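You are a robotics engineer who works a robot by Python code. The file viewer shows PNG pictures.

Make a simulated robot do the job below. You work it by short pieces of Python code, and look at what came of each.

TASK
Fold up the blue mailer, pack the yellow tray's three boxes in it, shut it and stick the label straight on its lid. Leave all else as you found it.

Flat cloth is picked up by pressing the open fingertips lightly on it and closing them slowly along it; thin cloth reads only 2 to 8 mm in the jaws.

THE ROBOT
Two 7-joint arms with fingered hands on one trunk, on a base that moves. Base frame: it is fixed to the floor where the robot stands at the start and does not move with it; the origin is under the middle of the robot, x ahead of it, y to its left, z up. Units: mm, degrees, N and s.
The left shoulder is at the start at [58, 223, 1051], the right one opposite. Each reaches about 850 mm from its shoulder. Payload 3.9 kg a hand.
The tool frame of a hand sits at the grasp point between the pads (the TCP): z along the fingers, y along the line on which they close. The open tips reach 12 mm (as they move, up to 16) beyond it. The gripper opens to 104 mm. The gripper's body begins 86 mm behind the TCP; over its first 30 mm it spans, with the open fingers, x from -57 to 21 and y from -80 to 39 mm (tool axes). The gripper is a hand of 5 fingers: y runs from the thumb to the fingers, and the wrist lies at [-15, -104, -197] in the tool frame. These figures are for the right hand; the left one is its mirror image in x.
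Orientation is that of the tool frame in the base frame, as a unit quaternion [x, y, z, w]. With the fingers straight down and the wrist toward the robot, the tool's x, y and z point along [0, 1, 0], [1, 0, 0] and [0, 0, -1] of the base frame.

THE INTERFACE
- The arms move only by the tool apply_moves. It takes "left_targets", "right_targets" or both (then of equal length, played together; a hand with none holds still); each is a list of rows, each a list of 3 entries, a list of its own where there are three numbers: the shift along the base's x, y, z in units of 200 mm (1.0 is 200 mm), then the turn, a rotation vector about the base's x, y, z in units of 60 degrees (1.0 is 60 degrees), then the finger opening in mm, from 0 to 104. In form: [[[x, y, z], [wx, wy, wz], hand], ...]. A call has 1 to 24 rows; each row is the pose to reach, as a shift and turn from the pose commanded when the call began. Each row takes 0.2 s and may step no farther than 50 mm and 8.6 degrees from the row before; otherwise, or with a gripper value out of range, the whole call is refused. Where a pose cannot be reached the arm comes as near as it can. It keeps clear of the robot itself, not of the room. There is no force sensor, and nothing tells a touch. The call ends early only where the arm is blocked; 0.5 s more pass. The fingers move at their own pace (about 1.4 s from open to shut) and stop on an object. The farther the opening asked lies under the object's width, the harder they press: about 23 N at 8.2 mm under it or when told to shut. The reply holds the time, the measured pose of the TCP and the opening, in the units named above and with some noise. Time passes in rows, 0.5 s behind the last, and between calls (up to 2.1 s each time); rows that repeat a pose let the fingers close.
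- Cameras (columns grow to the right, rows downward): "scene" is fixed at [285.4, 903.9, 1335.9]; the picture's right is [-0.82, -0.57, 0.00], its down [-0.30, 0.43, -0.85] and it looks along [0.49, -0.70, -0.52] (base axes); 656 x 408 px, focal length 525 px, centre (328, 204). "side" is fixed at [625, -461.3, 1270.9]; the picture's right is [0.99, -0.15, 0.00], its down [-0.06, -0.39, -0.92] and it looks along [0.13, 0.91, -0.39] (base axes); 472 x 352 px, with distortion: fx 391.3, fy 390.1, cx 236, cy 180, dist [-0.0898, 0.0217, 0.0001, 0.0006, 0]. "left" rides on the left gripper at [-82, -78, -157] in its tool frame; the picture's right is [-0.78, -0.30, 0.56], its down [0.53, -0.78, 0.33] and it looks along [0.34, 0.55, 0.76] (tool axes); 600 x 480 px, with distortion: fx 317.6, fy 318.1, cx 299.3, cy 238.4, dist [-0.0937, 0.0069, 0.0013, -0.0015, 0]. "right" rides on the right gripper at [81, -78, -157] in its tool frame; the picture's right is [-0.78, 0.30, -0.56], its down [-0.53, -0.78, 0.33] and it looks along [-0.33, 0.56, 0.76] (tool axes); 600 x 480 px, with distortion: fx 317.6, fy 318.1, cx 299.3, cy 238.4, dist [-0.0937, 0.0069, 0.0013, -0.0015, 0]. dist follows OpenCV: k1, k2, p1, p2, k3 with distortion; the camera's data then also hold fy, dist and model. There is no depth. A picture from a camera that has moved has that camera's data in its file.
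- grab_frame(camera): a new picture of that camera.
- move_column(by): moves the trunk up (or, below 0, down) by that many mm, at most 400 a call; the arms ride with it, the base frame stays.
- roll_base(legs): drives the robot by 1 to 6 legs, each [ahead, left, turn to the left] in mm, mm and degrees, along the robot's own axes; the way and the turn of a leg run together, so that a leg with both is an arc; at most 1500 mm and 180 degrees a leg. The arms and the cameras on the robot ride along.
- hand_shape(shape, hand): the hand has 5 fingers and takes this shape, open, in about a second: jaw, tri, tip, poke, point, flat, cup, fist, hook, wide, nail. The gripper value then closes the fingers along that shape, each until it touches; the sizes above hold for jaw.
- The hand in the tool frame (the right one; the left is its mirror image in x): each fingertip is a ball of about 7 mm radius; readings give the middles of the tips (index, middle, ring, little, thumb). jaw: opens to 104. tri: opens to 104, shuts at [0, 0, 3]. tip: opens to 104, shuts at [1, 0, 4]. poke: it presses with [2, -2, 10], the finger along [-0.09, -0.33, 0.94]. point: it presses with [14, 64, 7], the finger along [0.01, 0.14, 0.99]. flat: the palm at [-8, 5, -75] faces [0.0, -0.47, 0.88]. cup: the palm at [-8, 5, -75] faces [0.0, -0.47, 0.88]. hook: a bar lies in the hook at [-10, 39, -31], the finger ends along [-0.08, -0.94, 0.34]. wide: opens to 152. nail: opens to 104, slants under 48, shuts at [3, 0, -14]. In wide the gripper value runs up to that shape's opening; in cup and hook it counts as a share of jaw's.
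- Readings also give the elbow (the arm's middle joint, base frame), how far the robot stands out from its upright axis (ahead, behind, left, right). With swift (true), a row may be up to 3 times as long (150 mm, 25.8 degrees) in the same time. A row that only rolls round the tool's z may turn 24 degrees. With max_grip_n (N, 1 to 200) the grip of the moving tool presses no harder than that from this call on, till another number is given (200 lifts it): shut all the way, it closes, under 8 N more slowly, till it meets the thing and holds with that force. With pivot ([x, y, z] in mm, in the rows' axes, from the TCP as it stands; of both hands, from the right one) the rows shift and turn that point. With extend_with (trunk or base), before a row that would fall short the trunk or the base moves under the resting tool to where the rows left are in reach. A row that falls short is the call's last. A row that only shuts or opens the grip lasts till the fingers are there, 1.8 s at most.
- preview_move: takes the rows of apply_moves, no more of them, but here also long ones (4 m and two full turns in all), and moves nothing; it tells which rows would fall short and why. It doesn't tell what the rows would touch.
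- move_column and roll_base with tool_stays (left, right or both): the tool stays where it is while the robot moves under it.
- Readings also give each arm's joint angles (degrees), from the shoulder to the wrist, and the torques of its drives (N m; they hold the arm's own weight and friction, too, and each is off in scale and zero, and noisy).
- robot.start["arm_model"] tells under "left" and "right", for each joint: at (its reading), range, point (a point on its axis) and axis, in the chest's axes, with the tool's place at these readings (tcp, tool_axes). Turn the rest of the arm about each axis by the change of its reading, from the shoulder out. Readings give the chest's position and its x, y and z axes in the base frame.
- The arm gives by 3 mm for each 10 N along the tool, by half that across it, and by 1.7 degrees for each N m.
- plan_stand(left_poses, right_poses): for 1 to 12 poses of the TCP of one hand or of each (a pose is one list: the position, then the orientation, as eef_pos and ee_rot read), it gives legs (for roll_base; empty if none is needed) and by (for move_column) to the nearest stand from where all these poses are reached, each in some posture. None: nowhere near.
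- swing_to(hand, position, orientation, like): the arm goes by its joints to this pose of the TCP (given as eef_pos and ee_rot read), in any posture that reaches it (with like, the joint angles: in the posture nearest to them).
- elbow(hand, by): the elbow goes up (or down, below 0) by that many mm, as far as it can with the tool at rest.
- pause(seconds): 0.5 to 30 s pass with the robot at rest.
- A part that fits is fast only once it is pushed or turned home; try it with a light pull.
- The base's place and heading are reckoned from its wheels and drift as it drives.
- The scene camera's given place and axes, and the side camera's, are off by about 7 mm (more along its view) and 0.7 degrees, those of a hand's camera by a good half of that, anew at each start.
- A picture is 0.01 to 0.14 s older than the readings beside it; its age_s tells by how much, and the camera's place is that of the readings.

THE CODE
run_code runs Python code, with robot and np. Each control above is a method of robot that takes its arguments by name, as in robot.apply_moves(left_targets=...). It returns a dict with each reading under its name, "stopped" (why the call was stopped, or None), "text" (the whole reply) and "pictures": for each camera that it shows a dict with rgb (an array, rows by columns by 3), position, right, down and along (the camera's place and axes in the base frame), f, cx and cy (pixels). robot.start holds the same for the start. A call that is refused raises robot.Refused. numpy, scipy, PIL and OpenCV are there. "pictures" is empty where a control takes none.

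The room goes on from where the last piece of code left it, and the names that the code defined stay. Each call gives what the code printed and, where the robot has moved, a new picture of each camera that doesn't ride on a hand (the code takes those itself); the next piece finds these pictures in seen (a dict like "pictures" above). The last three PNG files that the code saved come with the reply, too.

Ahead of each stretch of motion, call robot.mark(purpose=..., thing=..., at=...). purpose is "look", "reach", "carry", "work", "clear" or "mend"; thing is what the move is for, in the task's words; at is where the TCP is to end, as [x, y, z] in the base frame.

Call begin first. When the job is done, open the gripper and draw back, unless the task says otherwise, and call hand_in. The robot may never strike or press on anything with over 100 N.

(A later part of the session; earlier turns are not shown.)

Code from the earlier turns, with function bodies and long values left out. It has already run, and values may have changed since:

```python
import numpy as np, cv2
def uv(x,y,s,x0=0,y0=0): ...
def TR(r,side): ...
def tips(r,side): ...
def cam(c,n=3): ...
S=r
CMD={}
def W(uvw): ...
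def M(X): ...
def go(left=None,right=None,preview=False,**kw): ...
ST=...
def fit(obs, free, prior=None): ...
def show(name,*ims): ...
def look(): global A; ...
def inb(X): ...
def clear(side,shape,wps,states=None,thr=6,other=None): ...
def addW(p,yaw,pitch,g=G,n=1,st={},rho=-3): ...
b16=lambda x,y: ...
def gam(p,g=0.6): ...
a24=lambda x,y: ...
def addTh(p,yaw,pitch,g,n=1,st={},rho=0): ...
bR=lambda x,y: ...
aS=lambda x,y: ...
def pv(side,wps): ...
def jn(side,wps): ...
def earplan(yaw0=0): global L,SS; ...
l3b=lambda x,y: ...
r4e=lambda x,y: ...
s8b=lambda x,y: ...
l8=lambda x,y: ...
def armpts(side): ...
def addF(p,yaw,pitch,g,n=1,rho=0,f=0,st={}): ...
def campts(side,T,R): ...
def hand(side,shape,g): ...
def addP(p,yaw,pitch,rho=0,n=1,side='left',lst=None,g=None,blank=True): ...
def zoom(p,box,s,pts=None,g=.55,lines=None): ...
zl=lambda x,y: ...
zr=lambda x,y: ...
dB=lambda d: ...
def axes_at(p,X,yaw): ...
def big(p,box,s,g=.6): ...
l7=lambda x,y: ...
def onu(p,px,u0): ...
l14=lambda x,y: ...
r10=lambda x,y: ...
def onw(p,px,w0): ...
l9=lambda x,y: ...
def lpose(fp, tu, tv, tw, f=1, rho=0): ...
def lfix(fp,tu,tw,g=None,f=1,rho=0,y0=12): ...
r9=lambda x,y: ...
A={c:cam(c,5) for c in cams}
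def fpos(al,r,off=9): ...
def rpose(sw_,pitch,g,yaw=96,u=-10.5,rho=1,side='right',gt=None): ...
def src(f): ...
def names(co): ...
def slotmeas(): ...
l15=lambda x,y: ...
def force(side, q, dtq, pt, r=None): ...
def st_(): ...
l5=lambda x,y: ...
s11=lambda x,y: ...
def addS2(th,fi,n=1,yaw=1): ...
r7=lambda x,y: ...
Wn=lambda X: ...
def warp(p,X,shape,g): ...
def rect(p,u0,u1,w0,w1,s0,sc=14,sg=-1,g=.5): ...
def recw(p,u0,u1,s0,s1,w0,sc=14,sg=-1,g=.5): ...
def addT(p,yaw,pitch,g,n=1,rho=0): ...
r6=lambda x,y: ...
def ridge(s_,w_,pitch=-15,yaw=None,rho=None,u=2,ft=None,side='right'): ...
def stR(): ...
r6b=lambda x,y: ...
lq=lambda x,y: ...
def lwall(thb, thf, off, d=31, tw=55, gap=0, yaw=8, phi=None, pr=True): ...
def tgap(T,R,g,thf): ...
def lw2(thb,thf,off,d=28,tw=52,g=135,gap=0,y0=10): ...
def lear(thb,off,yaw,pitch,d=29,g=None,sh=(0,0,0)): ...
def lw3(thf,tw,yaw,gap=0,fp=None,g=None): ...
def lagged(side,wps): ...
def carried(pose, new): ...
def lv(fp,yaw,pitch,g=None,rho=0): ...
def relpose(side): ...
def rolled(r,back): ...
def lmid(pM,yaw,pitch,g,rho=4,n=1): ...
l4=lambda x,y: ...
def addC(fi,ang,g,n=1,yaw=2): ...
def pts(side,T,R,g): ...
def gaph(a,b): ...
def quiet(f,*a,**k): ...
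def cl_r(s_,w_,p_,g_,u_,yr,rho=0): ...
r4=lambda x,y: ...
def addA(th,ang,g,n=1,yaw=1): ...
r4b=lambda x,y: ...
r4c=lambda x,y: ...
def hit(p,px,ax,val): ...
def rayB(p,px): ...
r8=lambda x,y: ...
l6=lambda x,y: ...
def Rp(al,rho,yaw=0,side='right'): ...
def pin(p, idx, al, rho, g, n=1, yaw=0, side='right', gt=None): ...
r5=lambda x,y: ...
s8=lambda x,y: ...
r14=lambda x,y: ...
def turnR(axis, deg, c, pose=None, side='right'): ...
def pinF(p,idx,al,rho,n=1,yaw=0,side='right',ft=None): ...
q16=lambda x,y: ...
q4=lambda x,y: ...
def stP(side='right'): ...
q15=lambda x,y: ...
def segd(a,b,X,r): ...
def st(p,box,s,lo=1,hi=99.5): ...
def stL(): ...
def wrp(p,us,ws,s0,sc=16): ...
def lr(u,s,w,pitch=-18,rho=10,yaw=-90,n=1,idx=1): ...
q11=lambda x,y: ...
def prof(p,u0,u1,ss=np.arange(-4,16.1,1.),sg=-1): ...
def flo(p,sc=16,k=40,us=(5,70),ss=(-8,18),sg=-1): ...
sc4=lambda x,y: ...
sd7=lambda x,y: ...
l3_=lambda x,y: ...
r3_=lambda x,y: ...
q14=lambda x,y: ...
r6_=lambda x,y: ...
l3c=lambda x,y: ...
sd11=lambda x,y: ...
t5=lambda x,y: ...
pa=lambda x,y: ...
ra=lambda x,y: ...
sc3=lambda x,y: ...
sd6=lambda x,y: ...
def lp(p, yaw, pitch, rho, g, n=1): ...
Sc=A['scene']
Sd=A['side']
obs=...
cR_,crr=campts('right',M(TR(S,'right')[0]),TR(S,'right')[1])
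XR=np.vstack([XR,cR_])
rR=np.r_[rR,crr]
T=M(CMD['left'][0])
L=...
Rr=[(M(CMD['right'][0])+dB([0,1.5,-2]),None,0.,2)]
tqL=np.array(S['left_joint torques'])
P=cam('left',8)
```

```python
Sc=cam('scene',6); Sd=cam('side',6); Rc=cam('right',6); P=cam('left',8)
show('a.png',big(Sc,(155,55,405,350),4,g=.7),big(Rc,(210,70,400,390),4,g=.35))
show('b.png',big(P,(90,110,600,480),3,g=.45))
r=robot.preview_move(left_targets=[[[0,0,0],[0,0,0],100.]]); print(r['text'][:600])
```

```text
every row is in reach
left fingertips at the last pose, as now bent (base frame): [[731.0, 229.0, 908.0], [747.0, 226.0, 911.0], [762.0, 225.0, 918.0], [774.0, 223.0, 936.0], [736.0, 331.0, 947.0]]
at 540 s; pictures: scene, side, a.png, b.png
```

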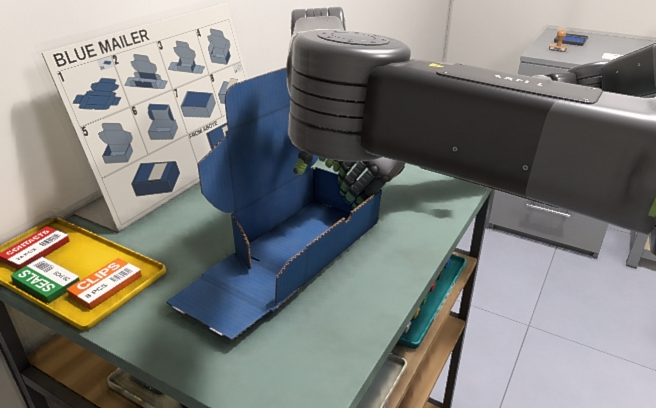

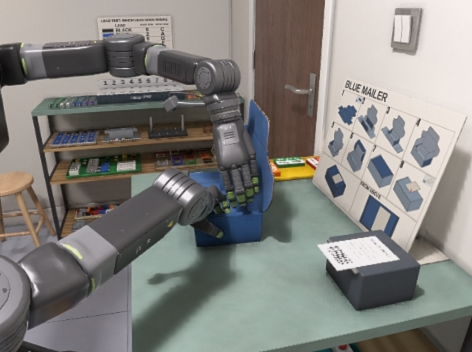

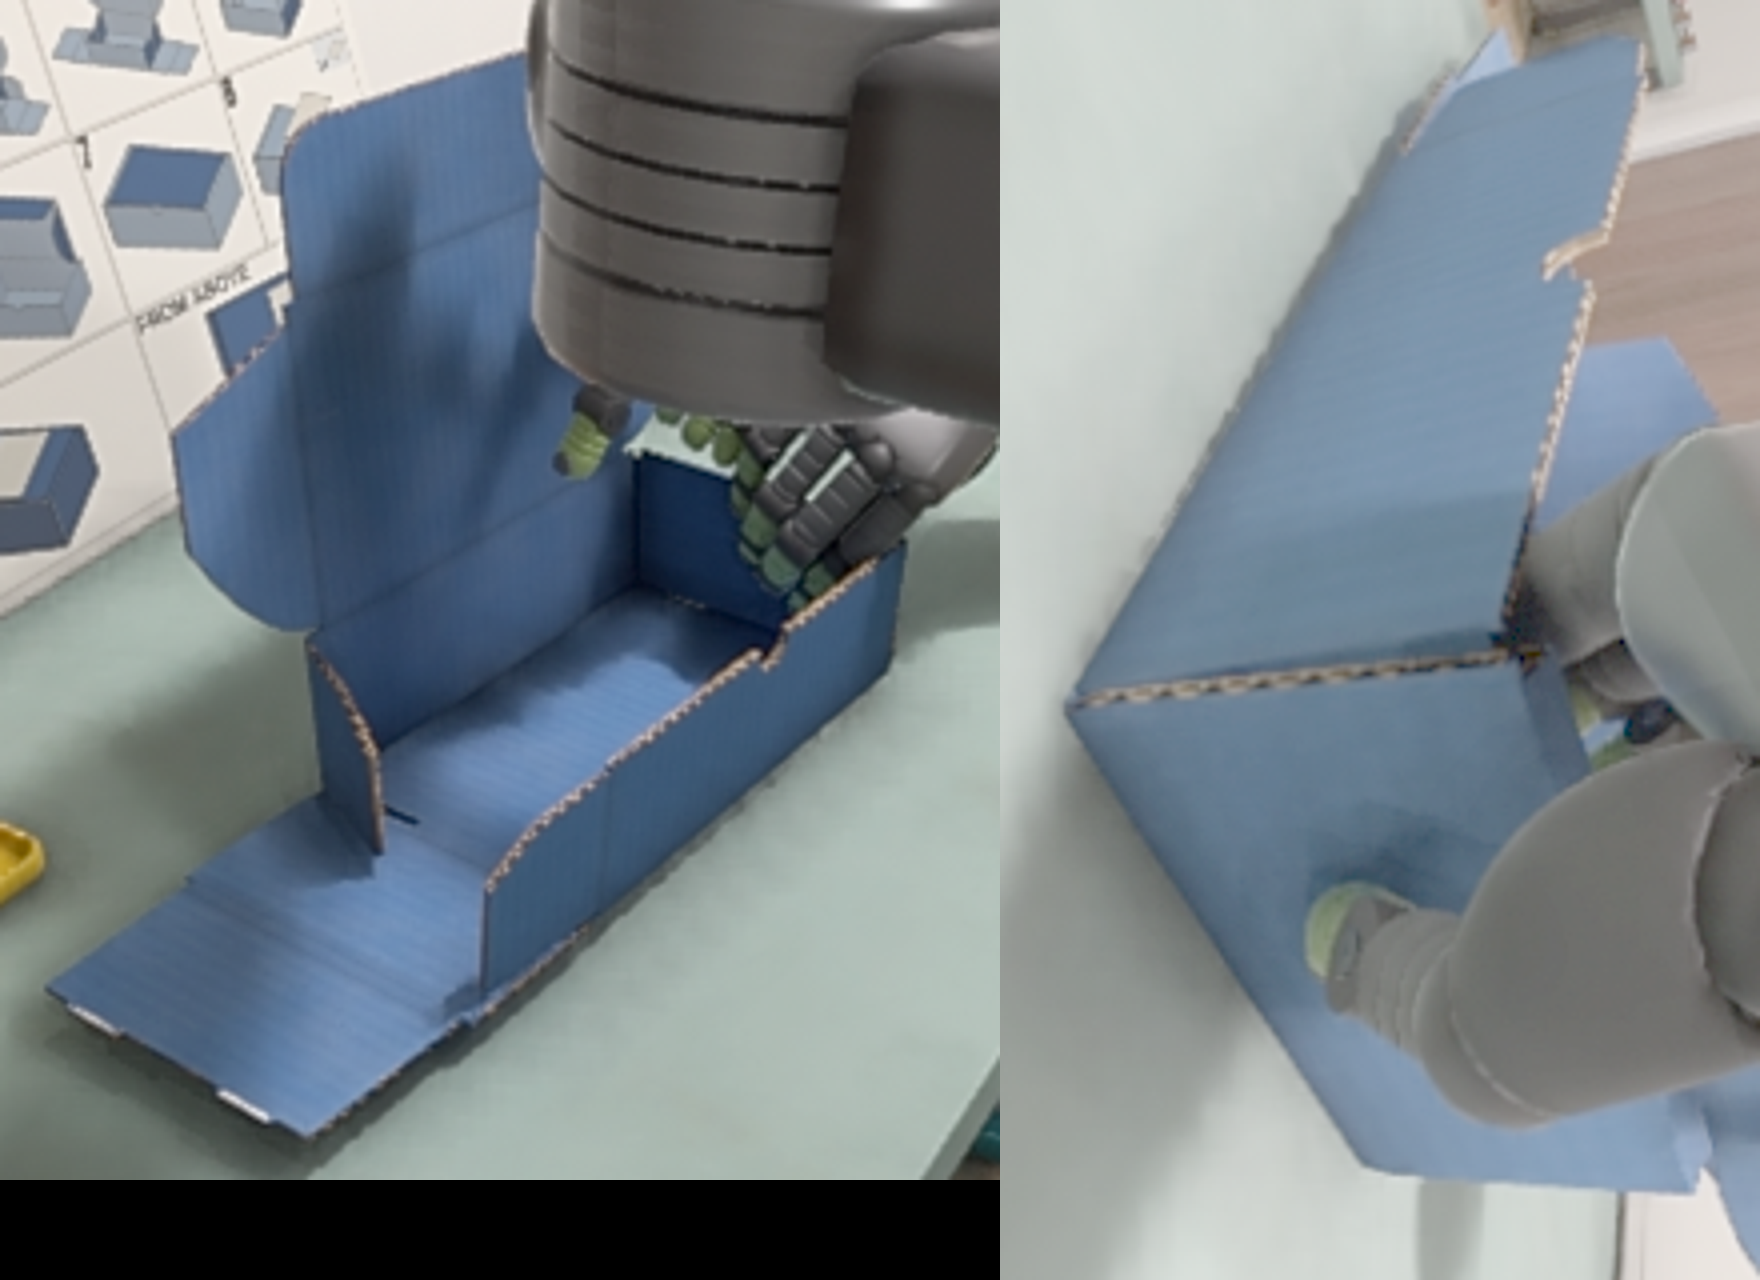

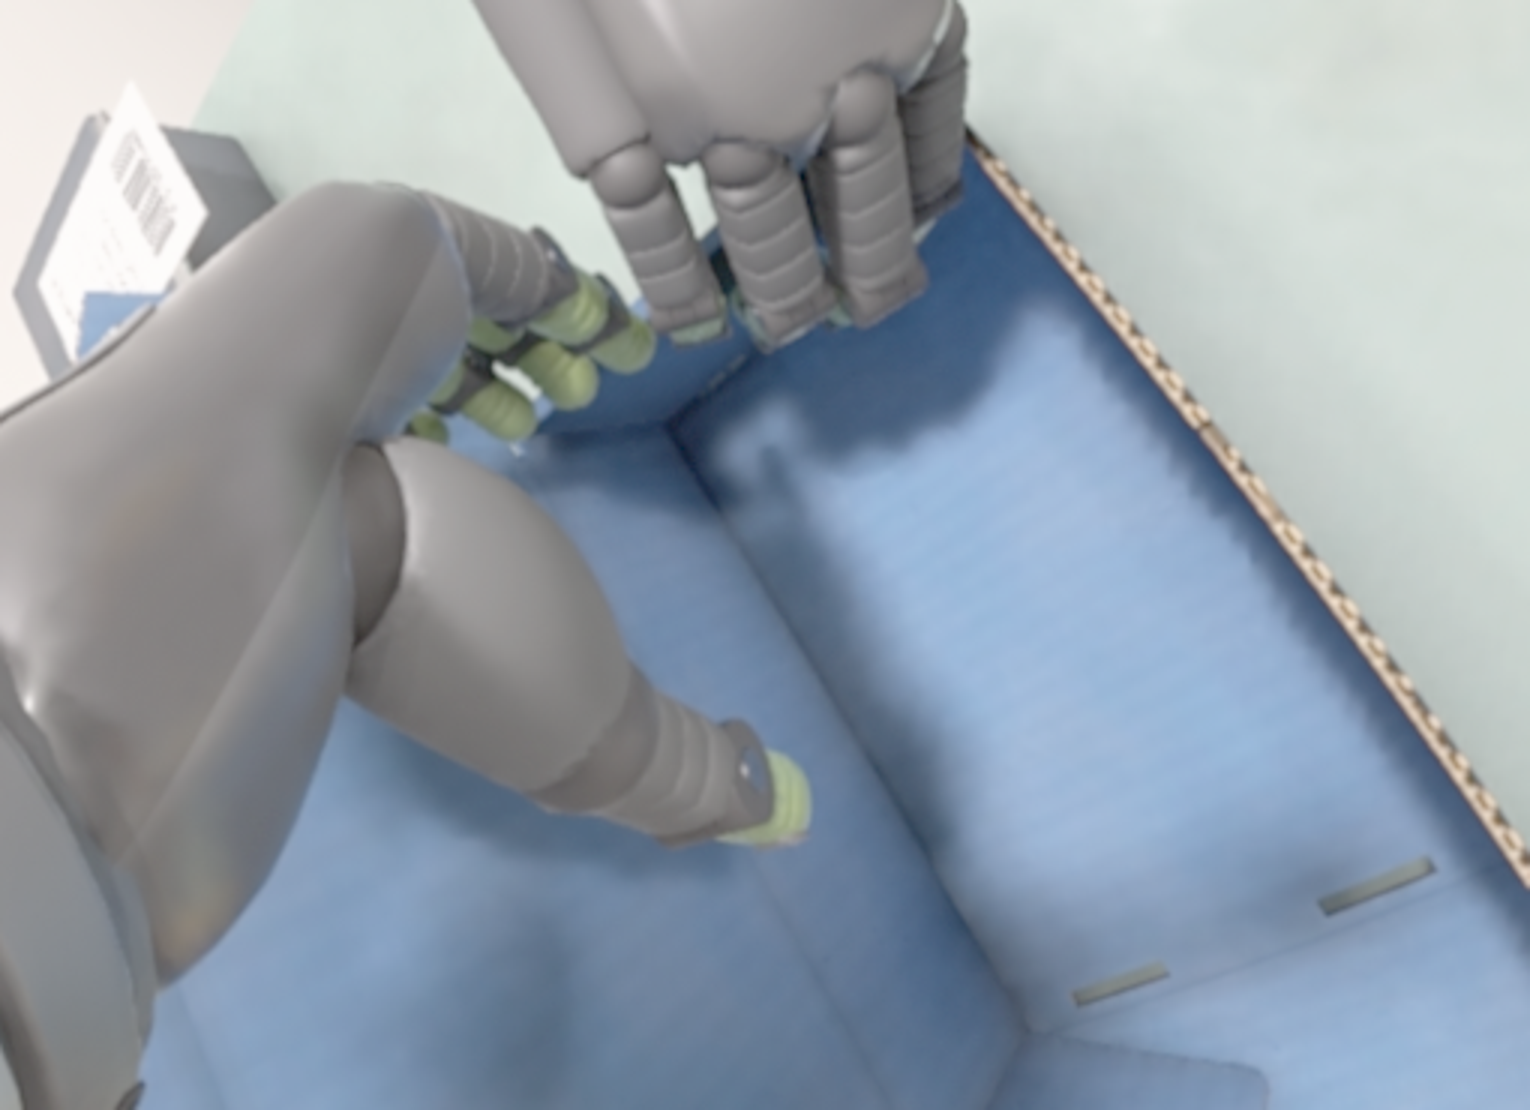

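```python
s4=lambda x,y:np.array(uv(x,y,4,155,55)); ra=lambda x,y:np.array(uv(x-1000,y,4,210,70)); pa=lambda x,y:np.array(uv(x,y,3,90,110)); sd6=lambda x,y:np.array(uv(x-1100,y,6,160,90))
obs=[(Sc,s4(47,990),'inL',(60,248)),(Sc,s4(307,1135),'inL',(-60,248)),(Sc,s4(172,437),'dustL',(236,155.3)),(Sc,s4(487,885),'earLF',(-116.5,166.7)),(Sc,s4(485,992),'earLF',(-72,166.7)),(Sc,s4(786,632),'front',(-134,-11,-1)),(Sc,s4(380,853),'earLB',(71,166.7)),(Sc,s4(379,757),'earLB',(116.5,166.7)),(Sc,s4(892,667),'outR',(-68,-107,-2)),(Sc,s4(312,633),'back',(135.5,104.5)),
(A['side'],sd6(1321,941),'outR',(-68,-107,-2)),(A['side'],sd6(1698,906),'outR',(68,-107,-2)),(A['side'],sd6(1648,58),'tuck',(326,73)),
(P,pa(1317,903),'base',(-21.2,98.8)),(P,pa(1437,869),'base',(-48.8,103.3)),(P,pa(1072,995),'base',(48.8,98.8)),(P,pa(1170,974),'base',(21.2,103.3)),(P,pa(1205,425),'front',(-134,-11,-1)),(P,pa(85,294),'dustR',(236,-155.3)),
(Rc,ra(1066,708),'outR',(-68,-107,-2)),(Rc,ra(1362,1163),'outR',(68,-107,-2)),(Rc,ra(1585,285),'front',(-134,-11,-2)),(Rc,ra(1603,238),'front',(-134,11,-2)),(Rc,ra(1505,33),'inL',(-60,248)),(Rc,ra(1667,340),'earLB',(116.5,166.7)),(Rc,ra(1512,655),'outR',(-68,-176,-2)),(Rc,ra(1692,1192),'outR',(68,-176,-2))]
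fit(obs,['u','v','w','roll','tilt','yaw','front','back','lid','outR','earLF','earLB']); yB=ST['yaw']; stP(); stL()
print(hit(P,pa(640,303),1,-107).round(1),hit(P,pa(540,425),2,71).round(1),hit(Sc,s4(640,452),0,64).round(1))
```

```text
{'u': 52.2, 'v': 2.7, 'w': 4.9, 'roll': 3.0, 'tilt': 0.3, 'yaw': -4.6, 'front': 88.8, 'back': 87.6, 'lid': -1.4, 'outR': 92.4, 'earLF': 2.5, 'earLB': 65.0} res [[-0.1, -2.1], [-0.4, -1.1], [-0.7, -0.6], [-0.7, 1.3], [-0.2, 0.5], [-0.1, -0.1], [0.9, 1.3], [-1.1, -0.7], [0.2, 0.7], [-1.4, 0.6], [-0.4, 0.3], [1.3, 0.2], [2.5, -0.7], [1.7, -0.8], [2.6, 0.9], [0.9, -0.9], [2.0, 0.5], [2.9, -0.4], [2.6, -1.2], [-0.9, 1.4], [2.0, 4.4], [0.1, 2.3], [-0.8, 1.2], [0.3, 0.6], [-1.1, 2.5], [1.7, 0.5], [2.5, -0.1]]
[[-30.3, 10.5, 28.9], [-17.1, 11.9, 35.6], [-3.5, 11.3, 46.7], [2.7, 11.8, 66.8], [-21.0, -6.9, 33.1]] [[4.8, 12.2, 3.3], [-10.0, 12.2, 4.4], [-27.3, 10.7, 1.7], [-43.0, 12.4, -12.3], [-3.9, -5.9, 1.4]]
F (array([-0.4, -0.4,  3.8]), array([ 0.1, -0.2,  0.2, -0.1, -0. , -0.2, -0. ]))
L [[13.7, 12.8, 87.4], [30.7, 10.5, 90.3], [46.0, 10.3, 96.7], [57.0, 7.7, 114.5], [18.6, 111.5, 119.1]] [[-5.9, 51.8, 3.7], [11.4, 53.2, 3.6], [27.7, 51.6, 0.5], [41.9, 48.8, -14.8], [-0.5, -51.8, 3.8]]
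FL (array([0., 0., 0.]), array([0., 0., 0., 0., 0., 0., 0.]))
[  14.8 -107.    70.4] [  59.6 -101.    71. ] [  64.  -101.7   68.6]
at 540 s; pictures: none, as the robot has not moved
```

```python
FL0=np.array(S['left_fingertips'],float); ST['tilt']=0
L=[lr(32,3.6,82,-20,10,-88,n=2)[:2]+(92.,2),lr(33,5.6,72,-20,10,-88,n=3)]
robot.mark(purpose='work',thing='blue mailer right side wall: press its top down',at=[float(x) for x in W(L[-1][0])])
go(left=L); look(); stP(); stL()
P=cam('left',8)
show('l.png',big(P,(250,160,390,280),7,g=.4),big(A['right'],(325,205,385,265),15,g=.35))
```

```text
[[14.9, 4.2, 79.3], [32.0, 3.6, 82.0], [47.4, 4.9, 88.2], [58.8, 3.8, 105.8], [10.7, 103.4, 109.3]]
[[15.9, 6.2, 69.3], [33.0, 5.6, 72.0], [48.4, 6.9, 78.2], [59.8, 5.8, 95.8], [11.7, 105.4, 99.3]]
left tcp [ 62.18 -59.73  95.21] err [-1.8  -4.64  5.74] 1.1deg g 89.2 q [ 93.   4. -97.  62.  96. -63. -36.] tq [13.24, 1.12, 1.68, -0.71, -0.37, -0.52, -0.18]
   tips [[58.9, -109.9, 73.9], [74.8, -107.5, 78.8], [90.5, -112.1, 83.2], [103.1, -116.6, 101.8], [62.1, -7.4, 109.5]]
right tcp [  18.14 -105.35   29.41] err [0.41 1.5  0.62] 0.3deg g 8.8 q [ 46.  46. -56. 102.  82. -42. -67.] tq [11.17, 5.84, 4.98, 4.14, 0.06, 0.33, 0.26]
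   tips [[14.8, -92.7, 26.0], [27.2, -93.6, 33.1], [40.4, -93.1, 43.9], [47.5, -95.1, 64.0], [22.6, -111.0, 29.4]]
  >> left joints allow a turn about the tool's z of: [30.0, -130.0]
[[-29.7, 10.2, 27.2], [-17.2, 10.6, 34.3], [-4.1, 12.8, 45.0], [3.1, 12.4, 65.2], [-20.4, -7.2, 31.5]] [[4.8, 12.2, 3.3], [-9.5, 11.4, 3.6], [-26.4, 12.6, 1.5], [-43.0, 13.2, -12.0], [-3.9, -5.9, 1.4]]
F (array([2. , 2.2, 2.6]), array([-0.3,  0. ,  0.2,  0.2, -0.1,  0.1, -0. ]))
L [[15.7, -0.9, 75.8], [31.3, 2.9, 80.5], [47.3, -0.1, 85.0], [60.3, -2.7, 103.8], [10.7, 103.3, 105.9]] [[-5.1, 54.2, 3.6], [11.3, 50.8, 2.6], [27.6, 54.1, -0.1], [43.5, 52.8, -16.7], [0.5, -54.2, 3.0]]
FL (array([-0.7, -0.8, 13.6]), array([-0.1,  0.2,  0.1,  0.3, -0. ,  0. ,  0.1]))
at 542 s; pictures: scene, side, a.png, b.png, l.png
```

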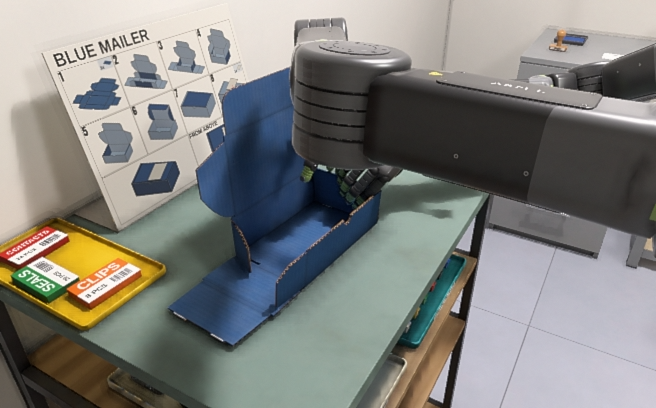

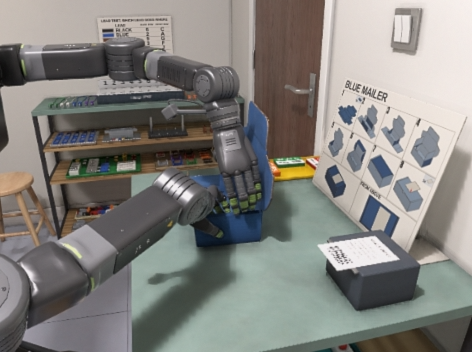

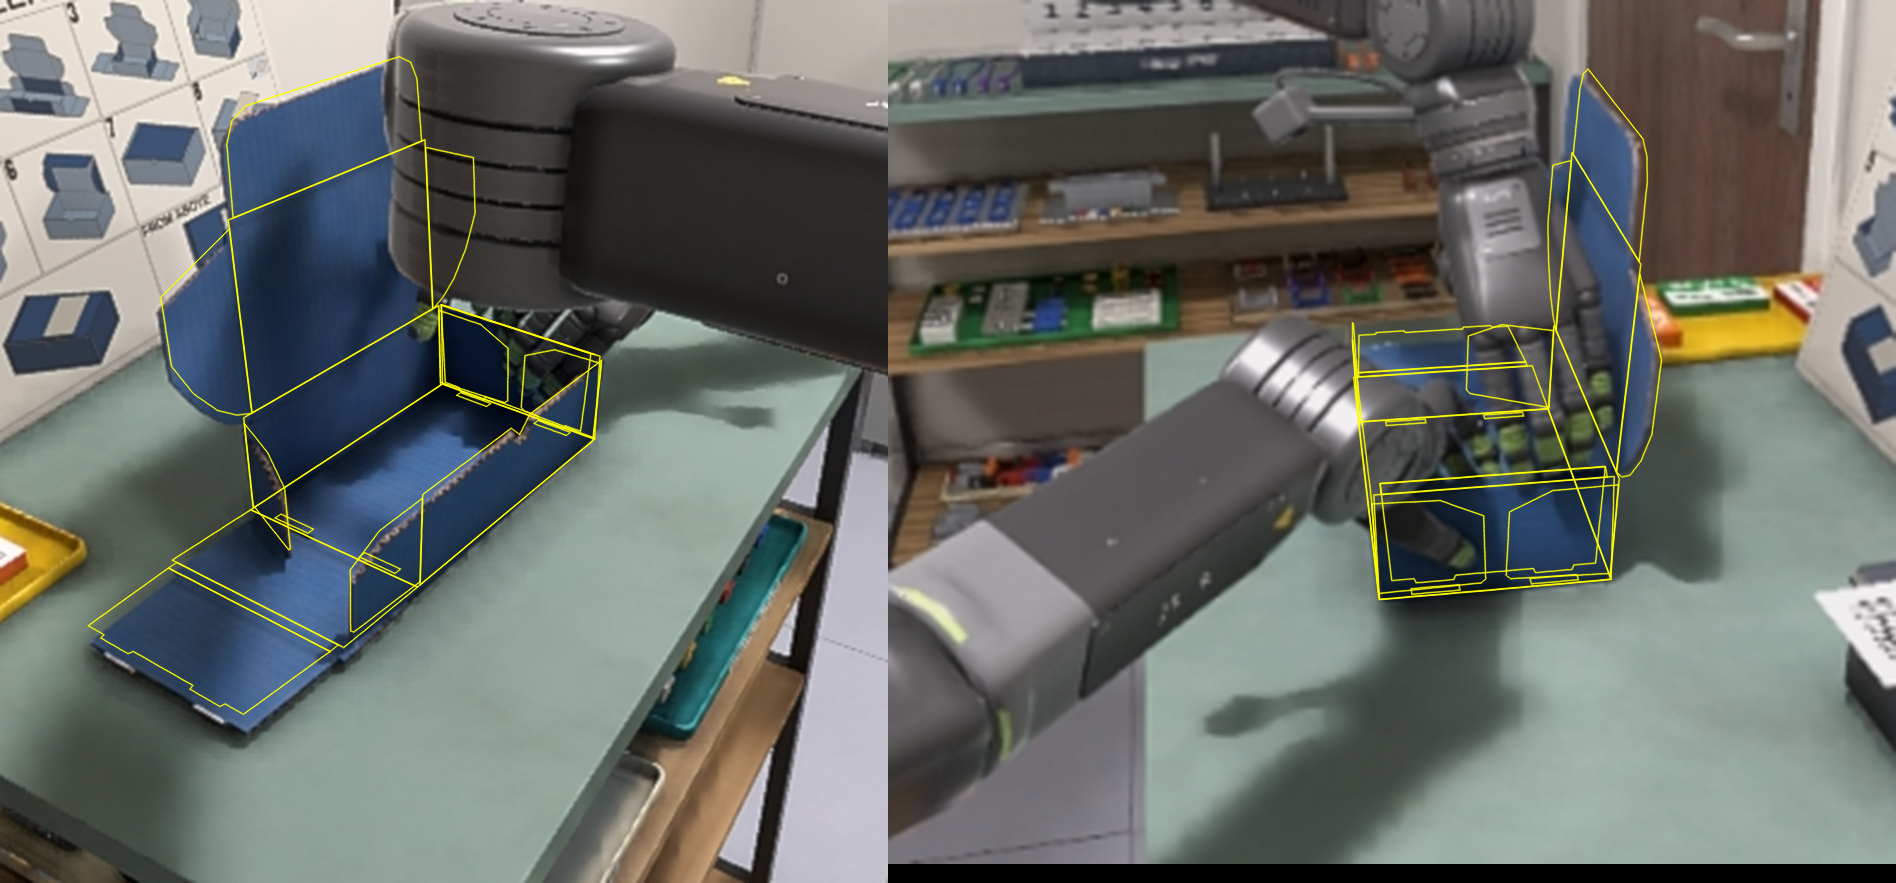

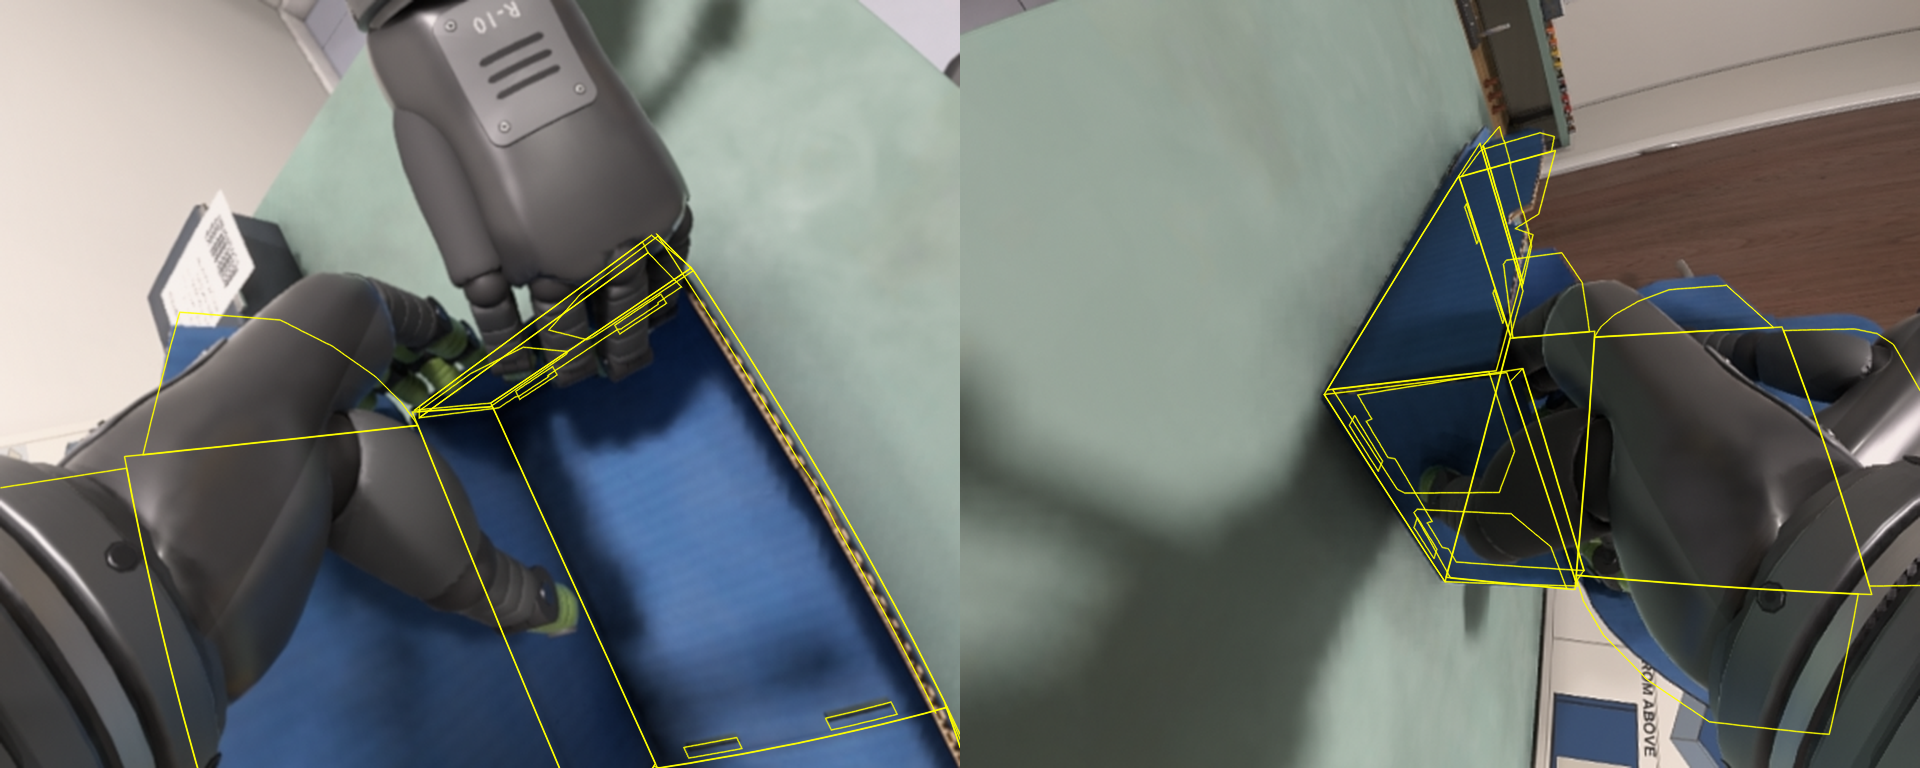

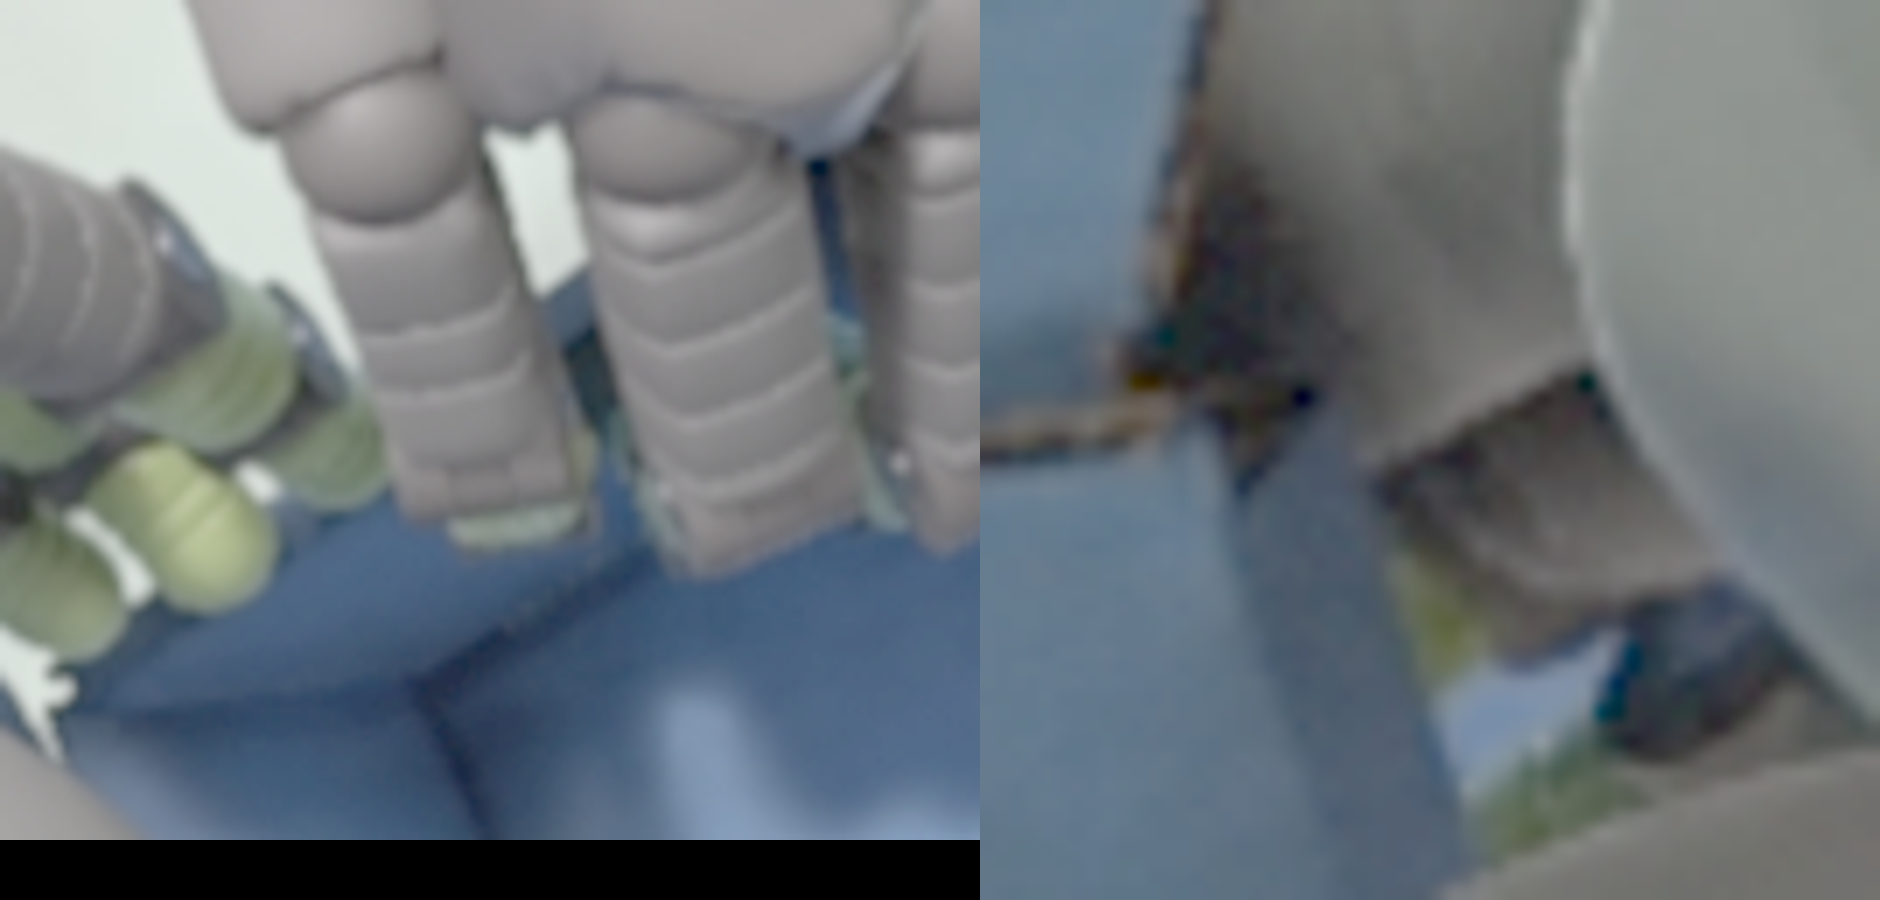

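```python
L=[(M(CMD['left'][0])+dB([1.5,8,-11]),None,None,4),(None,None,None,1)]
Rr=[(M(CMD['right'][0])+dB([0,0,-3]),None,0.,4)]
go(left=L,right=Rr); look(); stP(); stL()
P=cam('left',8)
show('l.png',big(P,(250,160,390,280),7,g=.4),big(A['right'],(325,205,385,265),15,g=.35))
```

```text
left tcp [ 64.82 -55.94  93.91] err [-1.3  -8.71 15.44] 3.3deg g 90.8 q [ 93.   5. -98.  63.  97. -60. -37.] tq [7.4, 4.37, -4.45, -2.09, -1.53, -2.48, -0.33]
   tips [[60.3, -106.5, 75.4], [76.8, -107.4, 77.3], [92.8, -109.0, 84.1], [105.3, -112.9, 103.1], [65.0, -3.1, 106.2]]
right tcp [  17.87 -105.02   29.31] err [0.13 1.82 3.52] 0.4deg g 8.1 q [ 46.  46. -56. 101.  82. -42. -68.] tq [9.83, 6.89, 3.29, 3.4, 0.21, -0.59, 0.29]
   tips [[14.6, -92.4, 25.9], [27.0, -93.3, 33.1], [41.1, -93.9, 43.7], [47.1, -94.1, 64.5], [23.0, -111.3, 29.8]]
  >> left joints allow a turn about the tool's z of: [30.0, -130.0]
  >> right joints allow a turn about the tool's z of: [100.0, -220.0]
[[-29.9, 10.5, 27.1], [-17.5, 10.9, 34.3], [-3.4, 12.0, 44.8], [2.6, 13.4, 65.6], [-20.1, -7.5, 31.9]] [[4.8, 12.2, 3.3], [-9.5, 11.4, 3.6], [-27.1, 11.4, 2.0], [-43.2, 14.0, -12.3], [-4.7, -6.5, 1.2]]
F (array([4.6, 4.2, 4.7]), array([ 0.1,  0. , -0.1, -0.1,  0.1, -0. , -0.1]))
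L [[16.8, 2.7, 77.1], [33.2, 3.2, 78.9], [49.4, 3.3, 85.8], [62.1, 1.4, 104.9], [13.2, 107.6, 102.4]] [[-6.0, 53.6, 2.7], [10.5, 54.2, 3.8], [27.6, 54.1, -0.1], [43.5, 52.8, -16.7], [0.5, -54.2, 3.0]]
FL (array([-2.5, -5.7, 25.4]), array([ 0. ,  0.2, -0.1,  0.3,  0.1,  0.1,  0. ]))
at 543 s; pictures: scene, side, a.png, b.png, l.png
```

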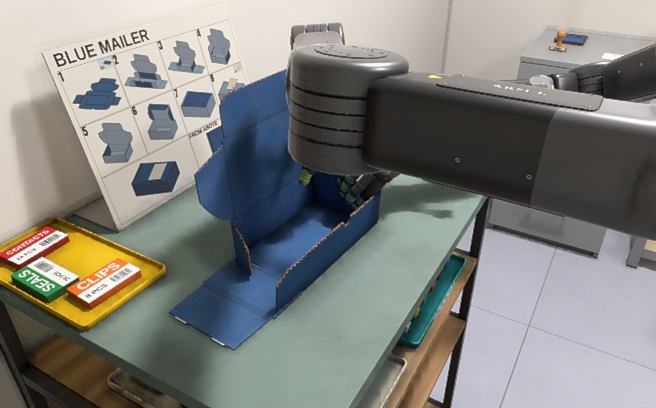

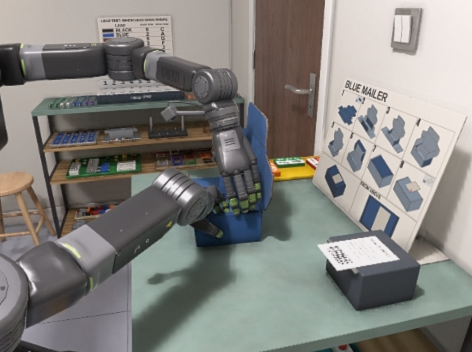

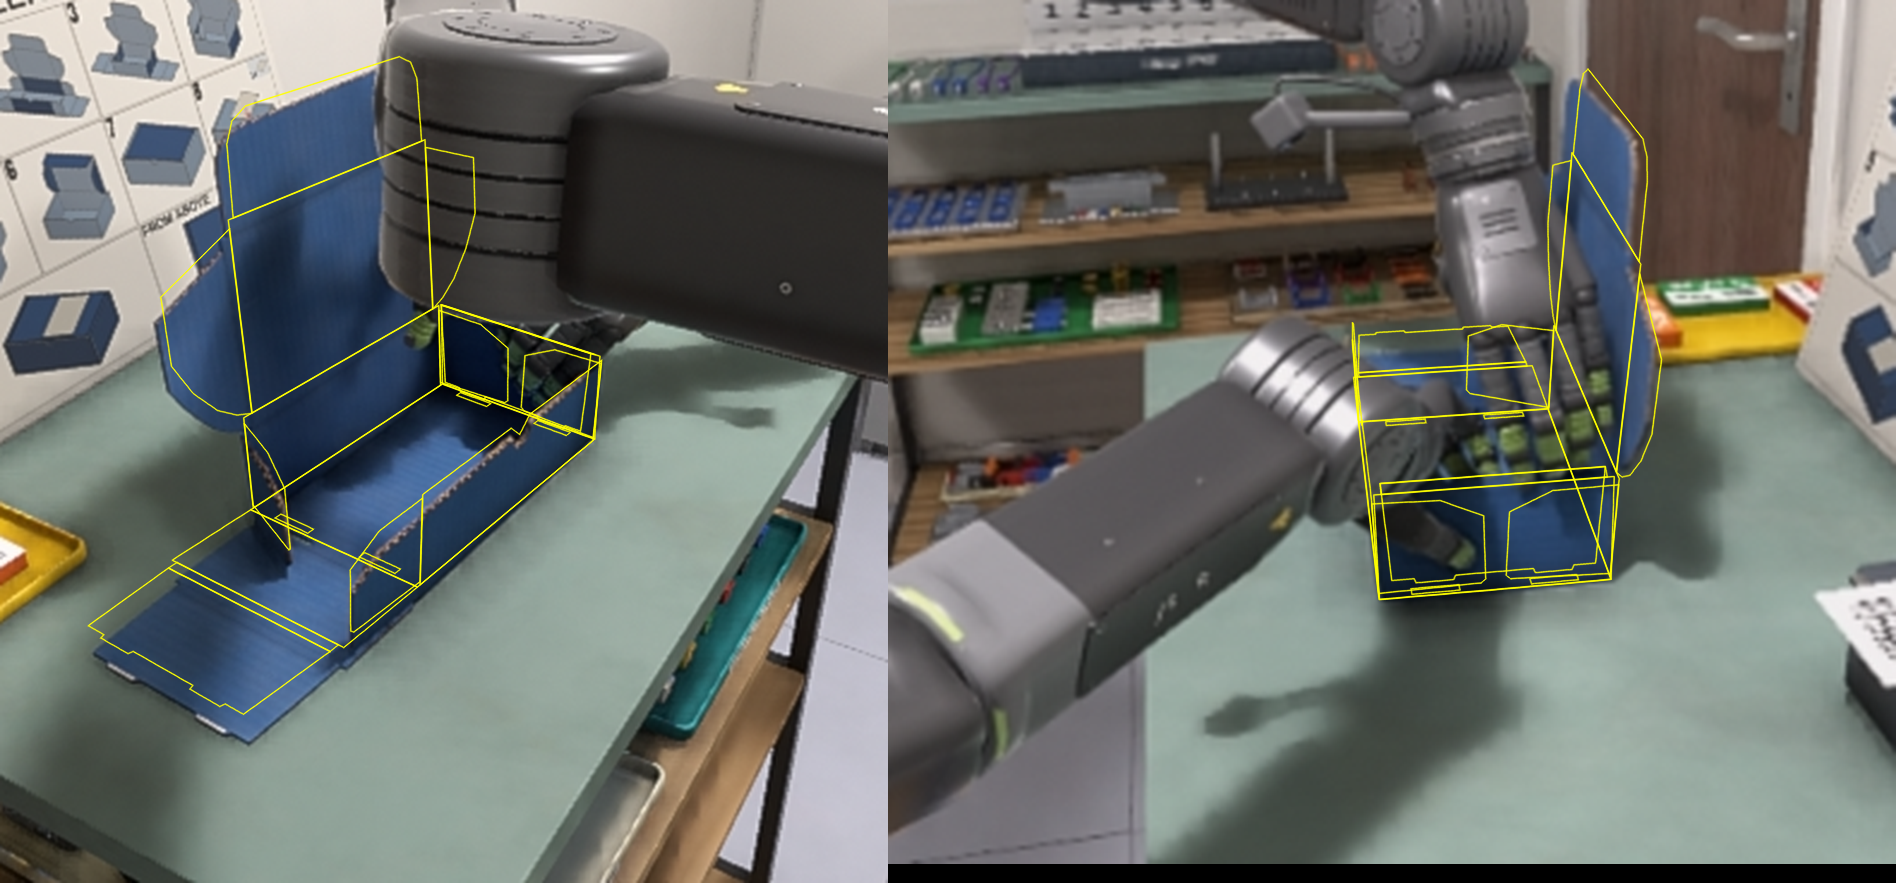

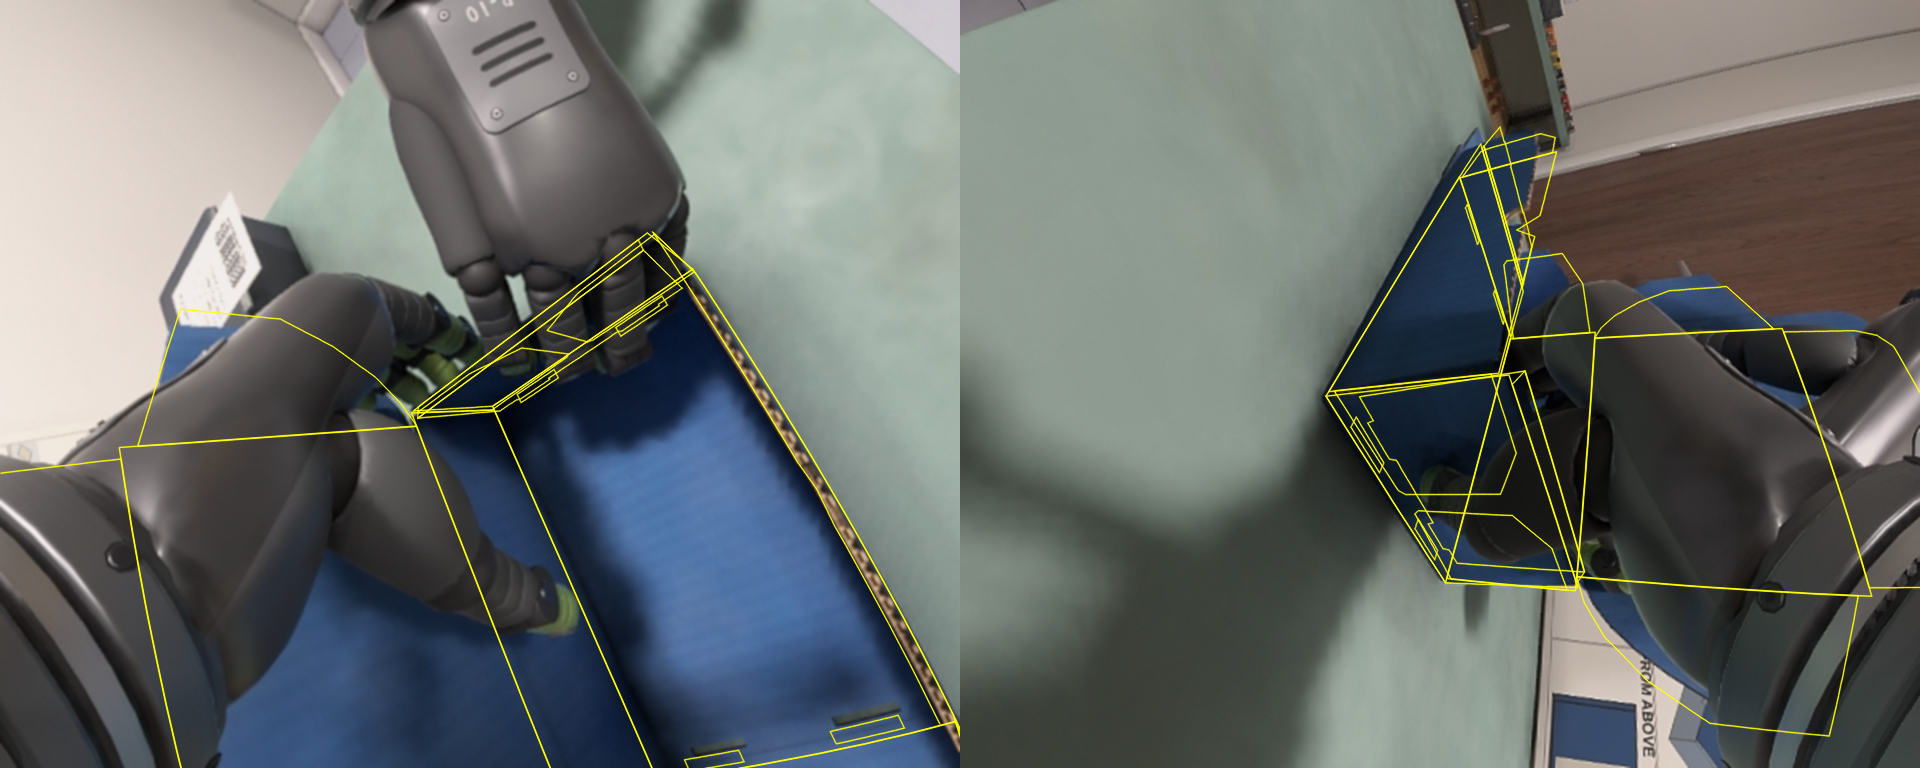

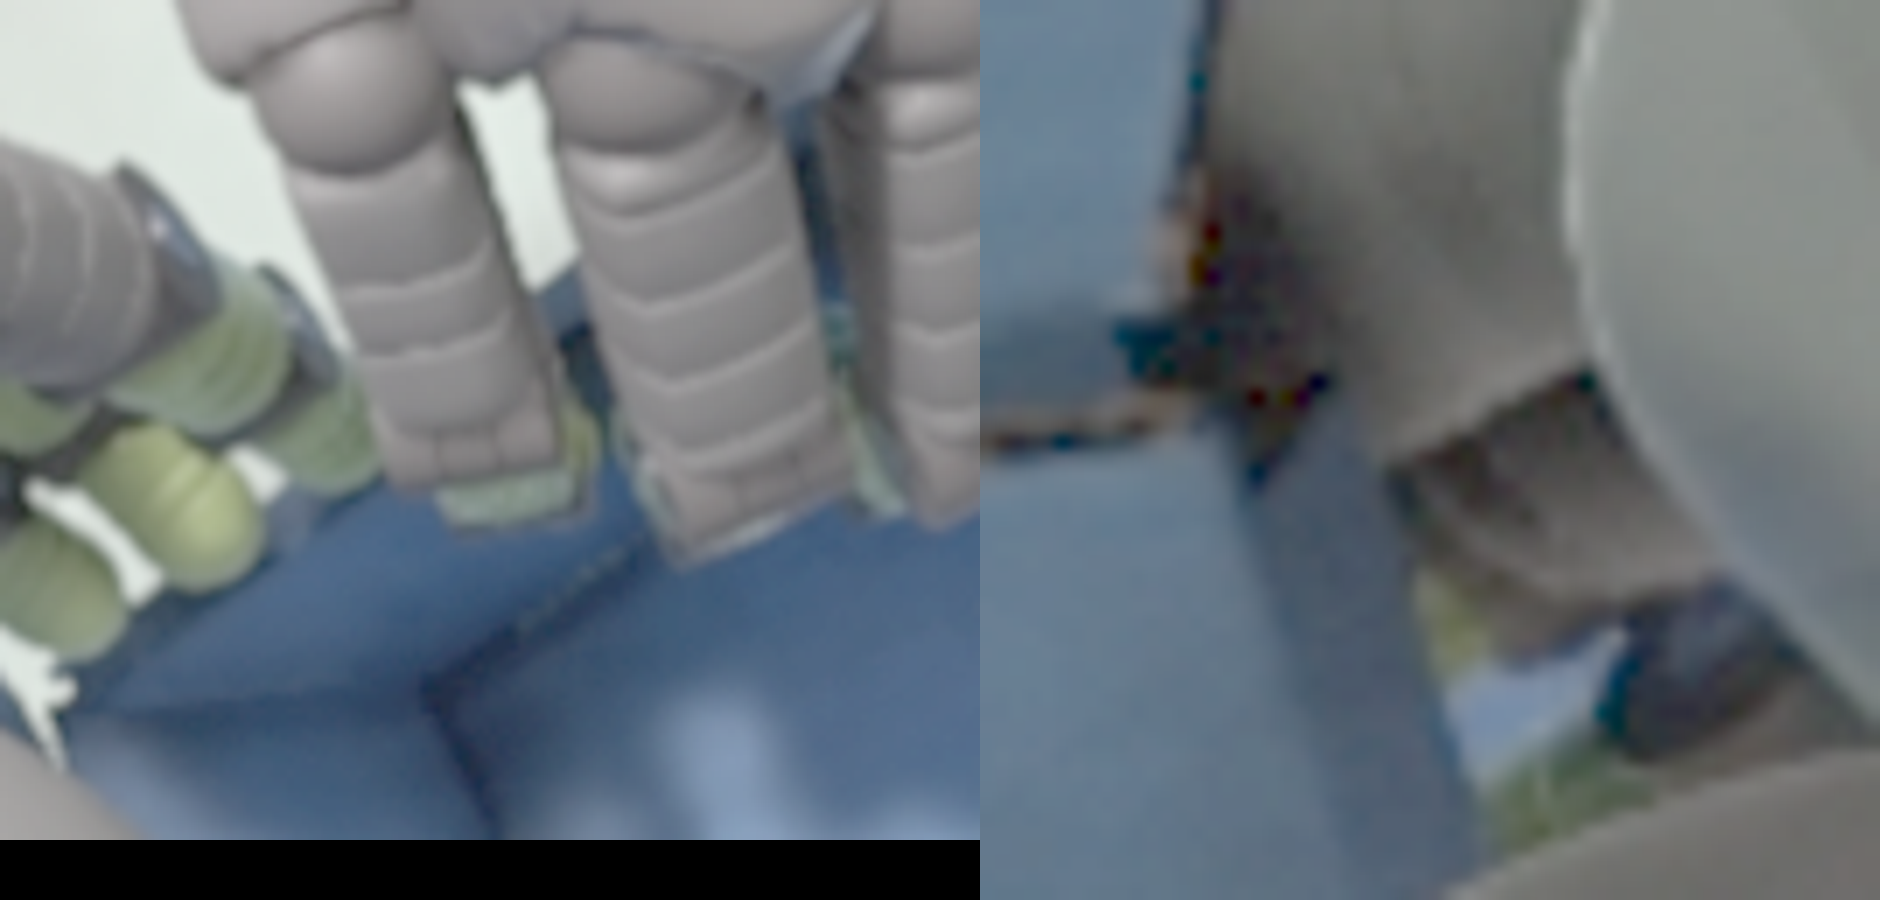

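```python
L=[(M(CMD['left'][0])+dB([2,6,-15]),None,None,5),(None,None,None,1)]
Rr=[(None,None,0.,1)]
go(left=L,right=Rr,max_grip_n=12); look(); stP(); stL()
P=cam('left',8)
show('l.png',big(P,(250,160,390,280),7,g=.4),big(A['right'],(325,205,385,265),15,g=.35))
```

```text
left tcp [ 64.18 -56.39  92.11] err [ -4.41 -14.98  28.64] 5.7deg g 90.7 q [ 91.   6. -97.  64.  97. -58. -39.] tq [-2.9, 7.43, -12.58, -4.43, -3.25, -4.52, -0.47]
   tips [[60.1, -106.5, 75.0], [75.0, -107.8, 79.2], [91.7, -110.0, 84.7], [104.0, -113.3, 104.0], [64.7, -3.1, 102.3]]
right tcp [  15.54 -104.02   30.31] err [-2.19  2.82  4.52] 0.5deg g 9.1 q [ 46.  45. -56. 101.  82. -42. -68.] tq [8.84, 6.94, 3.49, 4.16, 0.53, -0.97, 0.37]
   tips [[11.6, -89.8, 26.4], [26.6, -90.9, 34.3], [39.4, -92.4, 45.9], [43.4, -93.0, 65.5], [20.6, -110.3, 30.8]]
  >> left joints allow a turn about the tool's z of: [30.0, -130.0]
  >> right joints allow a turn about the tool's z of: [100.0, -220.0]
[[-33.1, 12.9, 27.4], [-18.1, 13.3, 35.4], [-5.2, 13.5, 46.9], [-1.1, 14.2, 66.5], [-22.5, -6.6, 32.9]] [[5.7, 13.7, 3.7], [-11.2, 12.7, 4.7], [-28.2, 12.1, 1.5], [-42.0, 14.3, -12.8], [-4.7, -6.5, 1.2]]
F (array([8. , 5.1, 3.5]), array([-0.4, -0.1,  0.5, -0.1,  0.1, -0. , -0.1]))
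L [[16.5, 2.6, 76.6], [31.5, 2.7, 80.9], [48.4, 2.2, 86.4], [60.9, 0.9, 105.8], [13.0, 107.4, 98.5]] [[-5.5, 52.7, 3.7], [10.0, 53.1, 2.3], [27.6, 54.1, -0.1], [43.5, 52.8, -16.7], [0.5, -54.2, 3.0]]
FL (array([-7.3, -7.3, 46.1]), array([-0.4,  0.5,  0.3,  0.1,  0.2,  0.1,  0. ]))
at 545 s; pictures: scene, side, a.png, b.png, l.png
```

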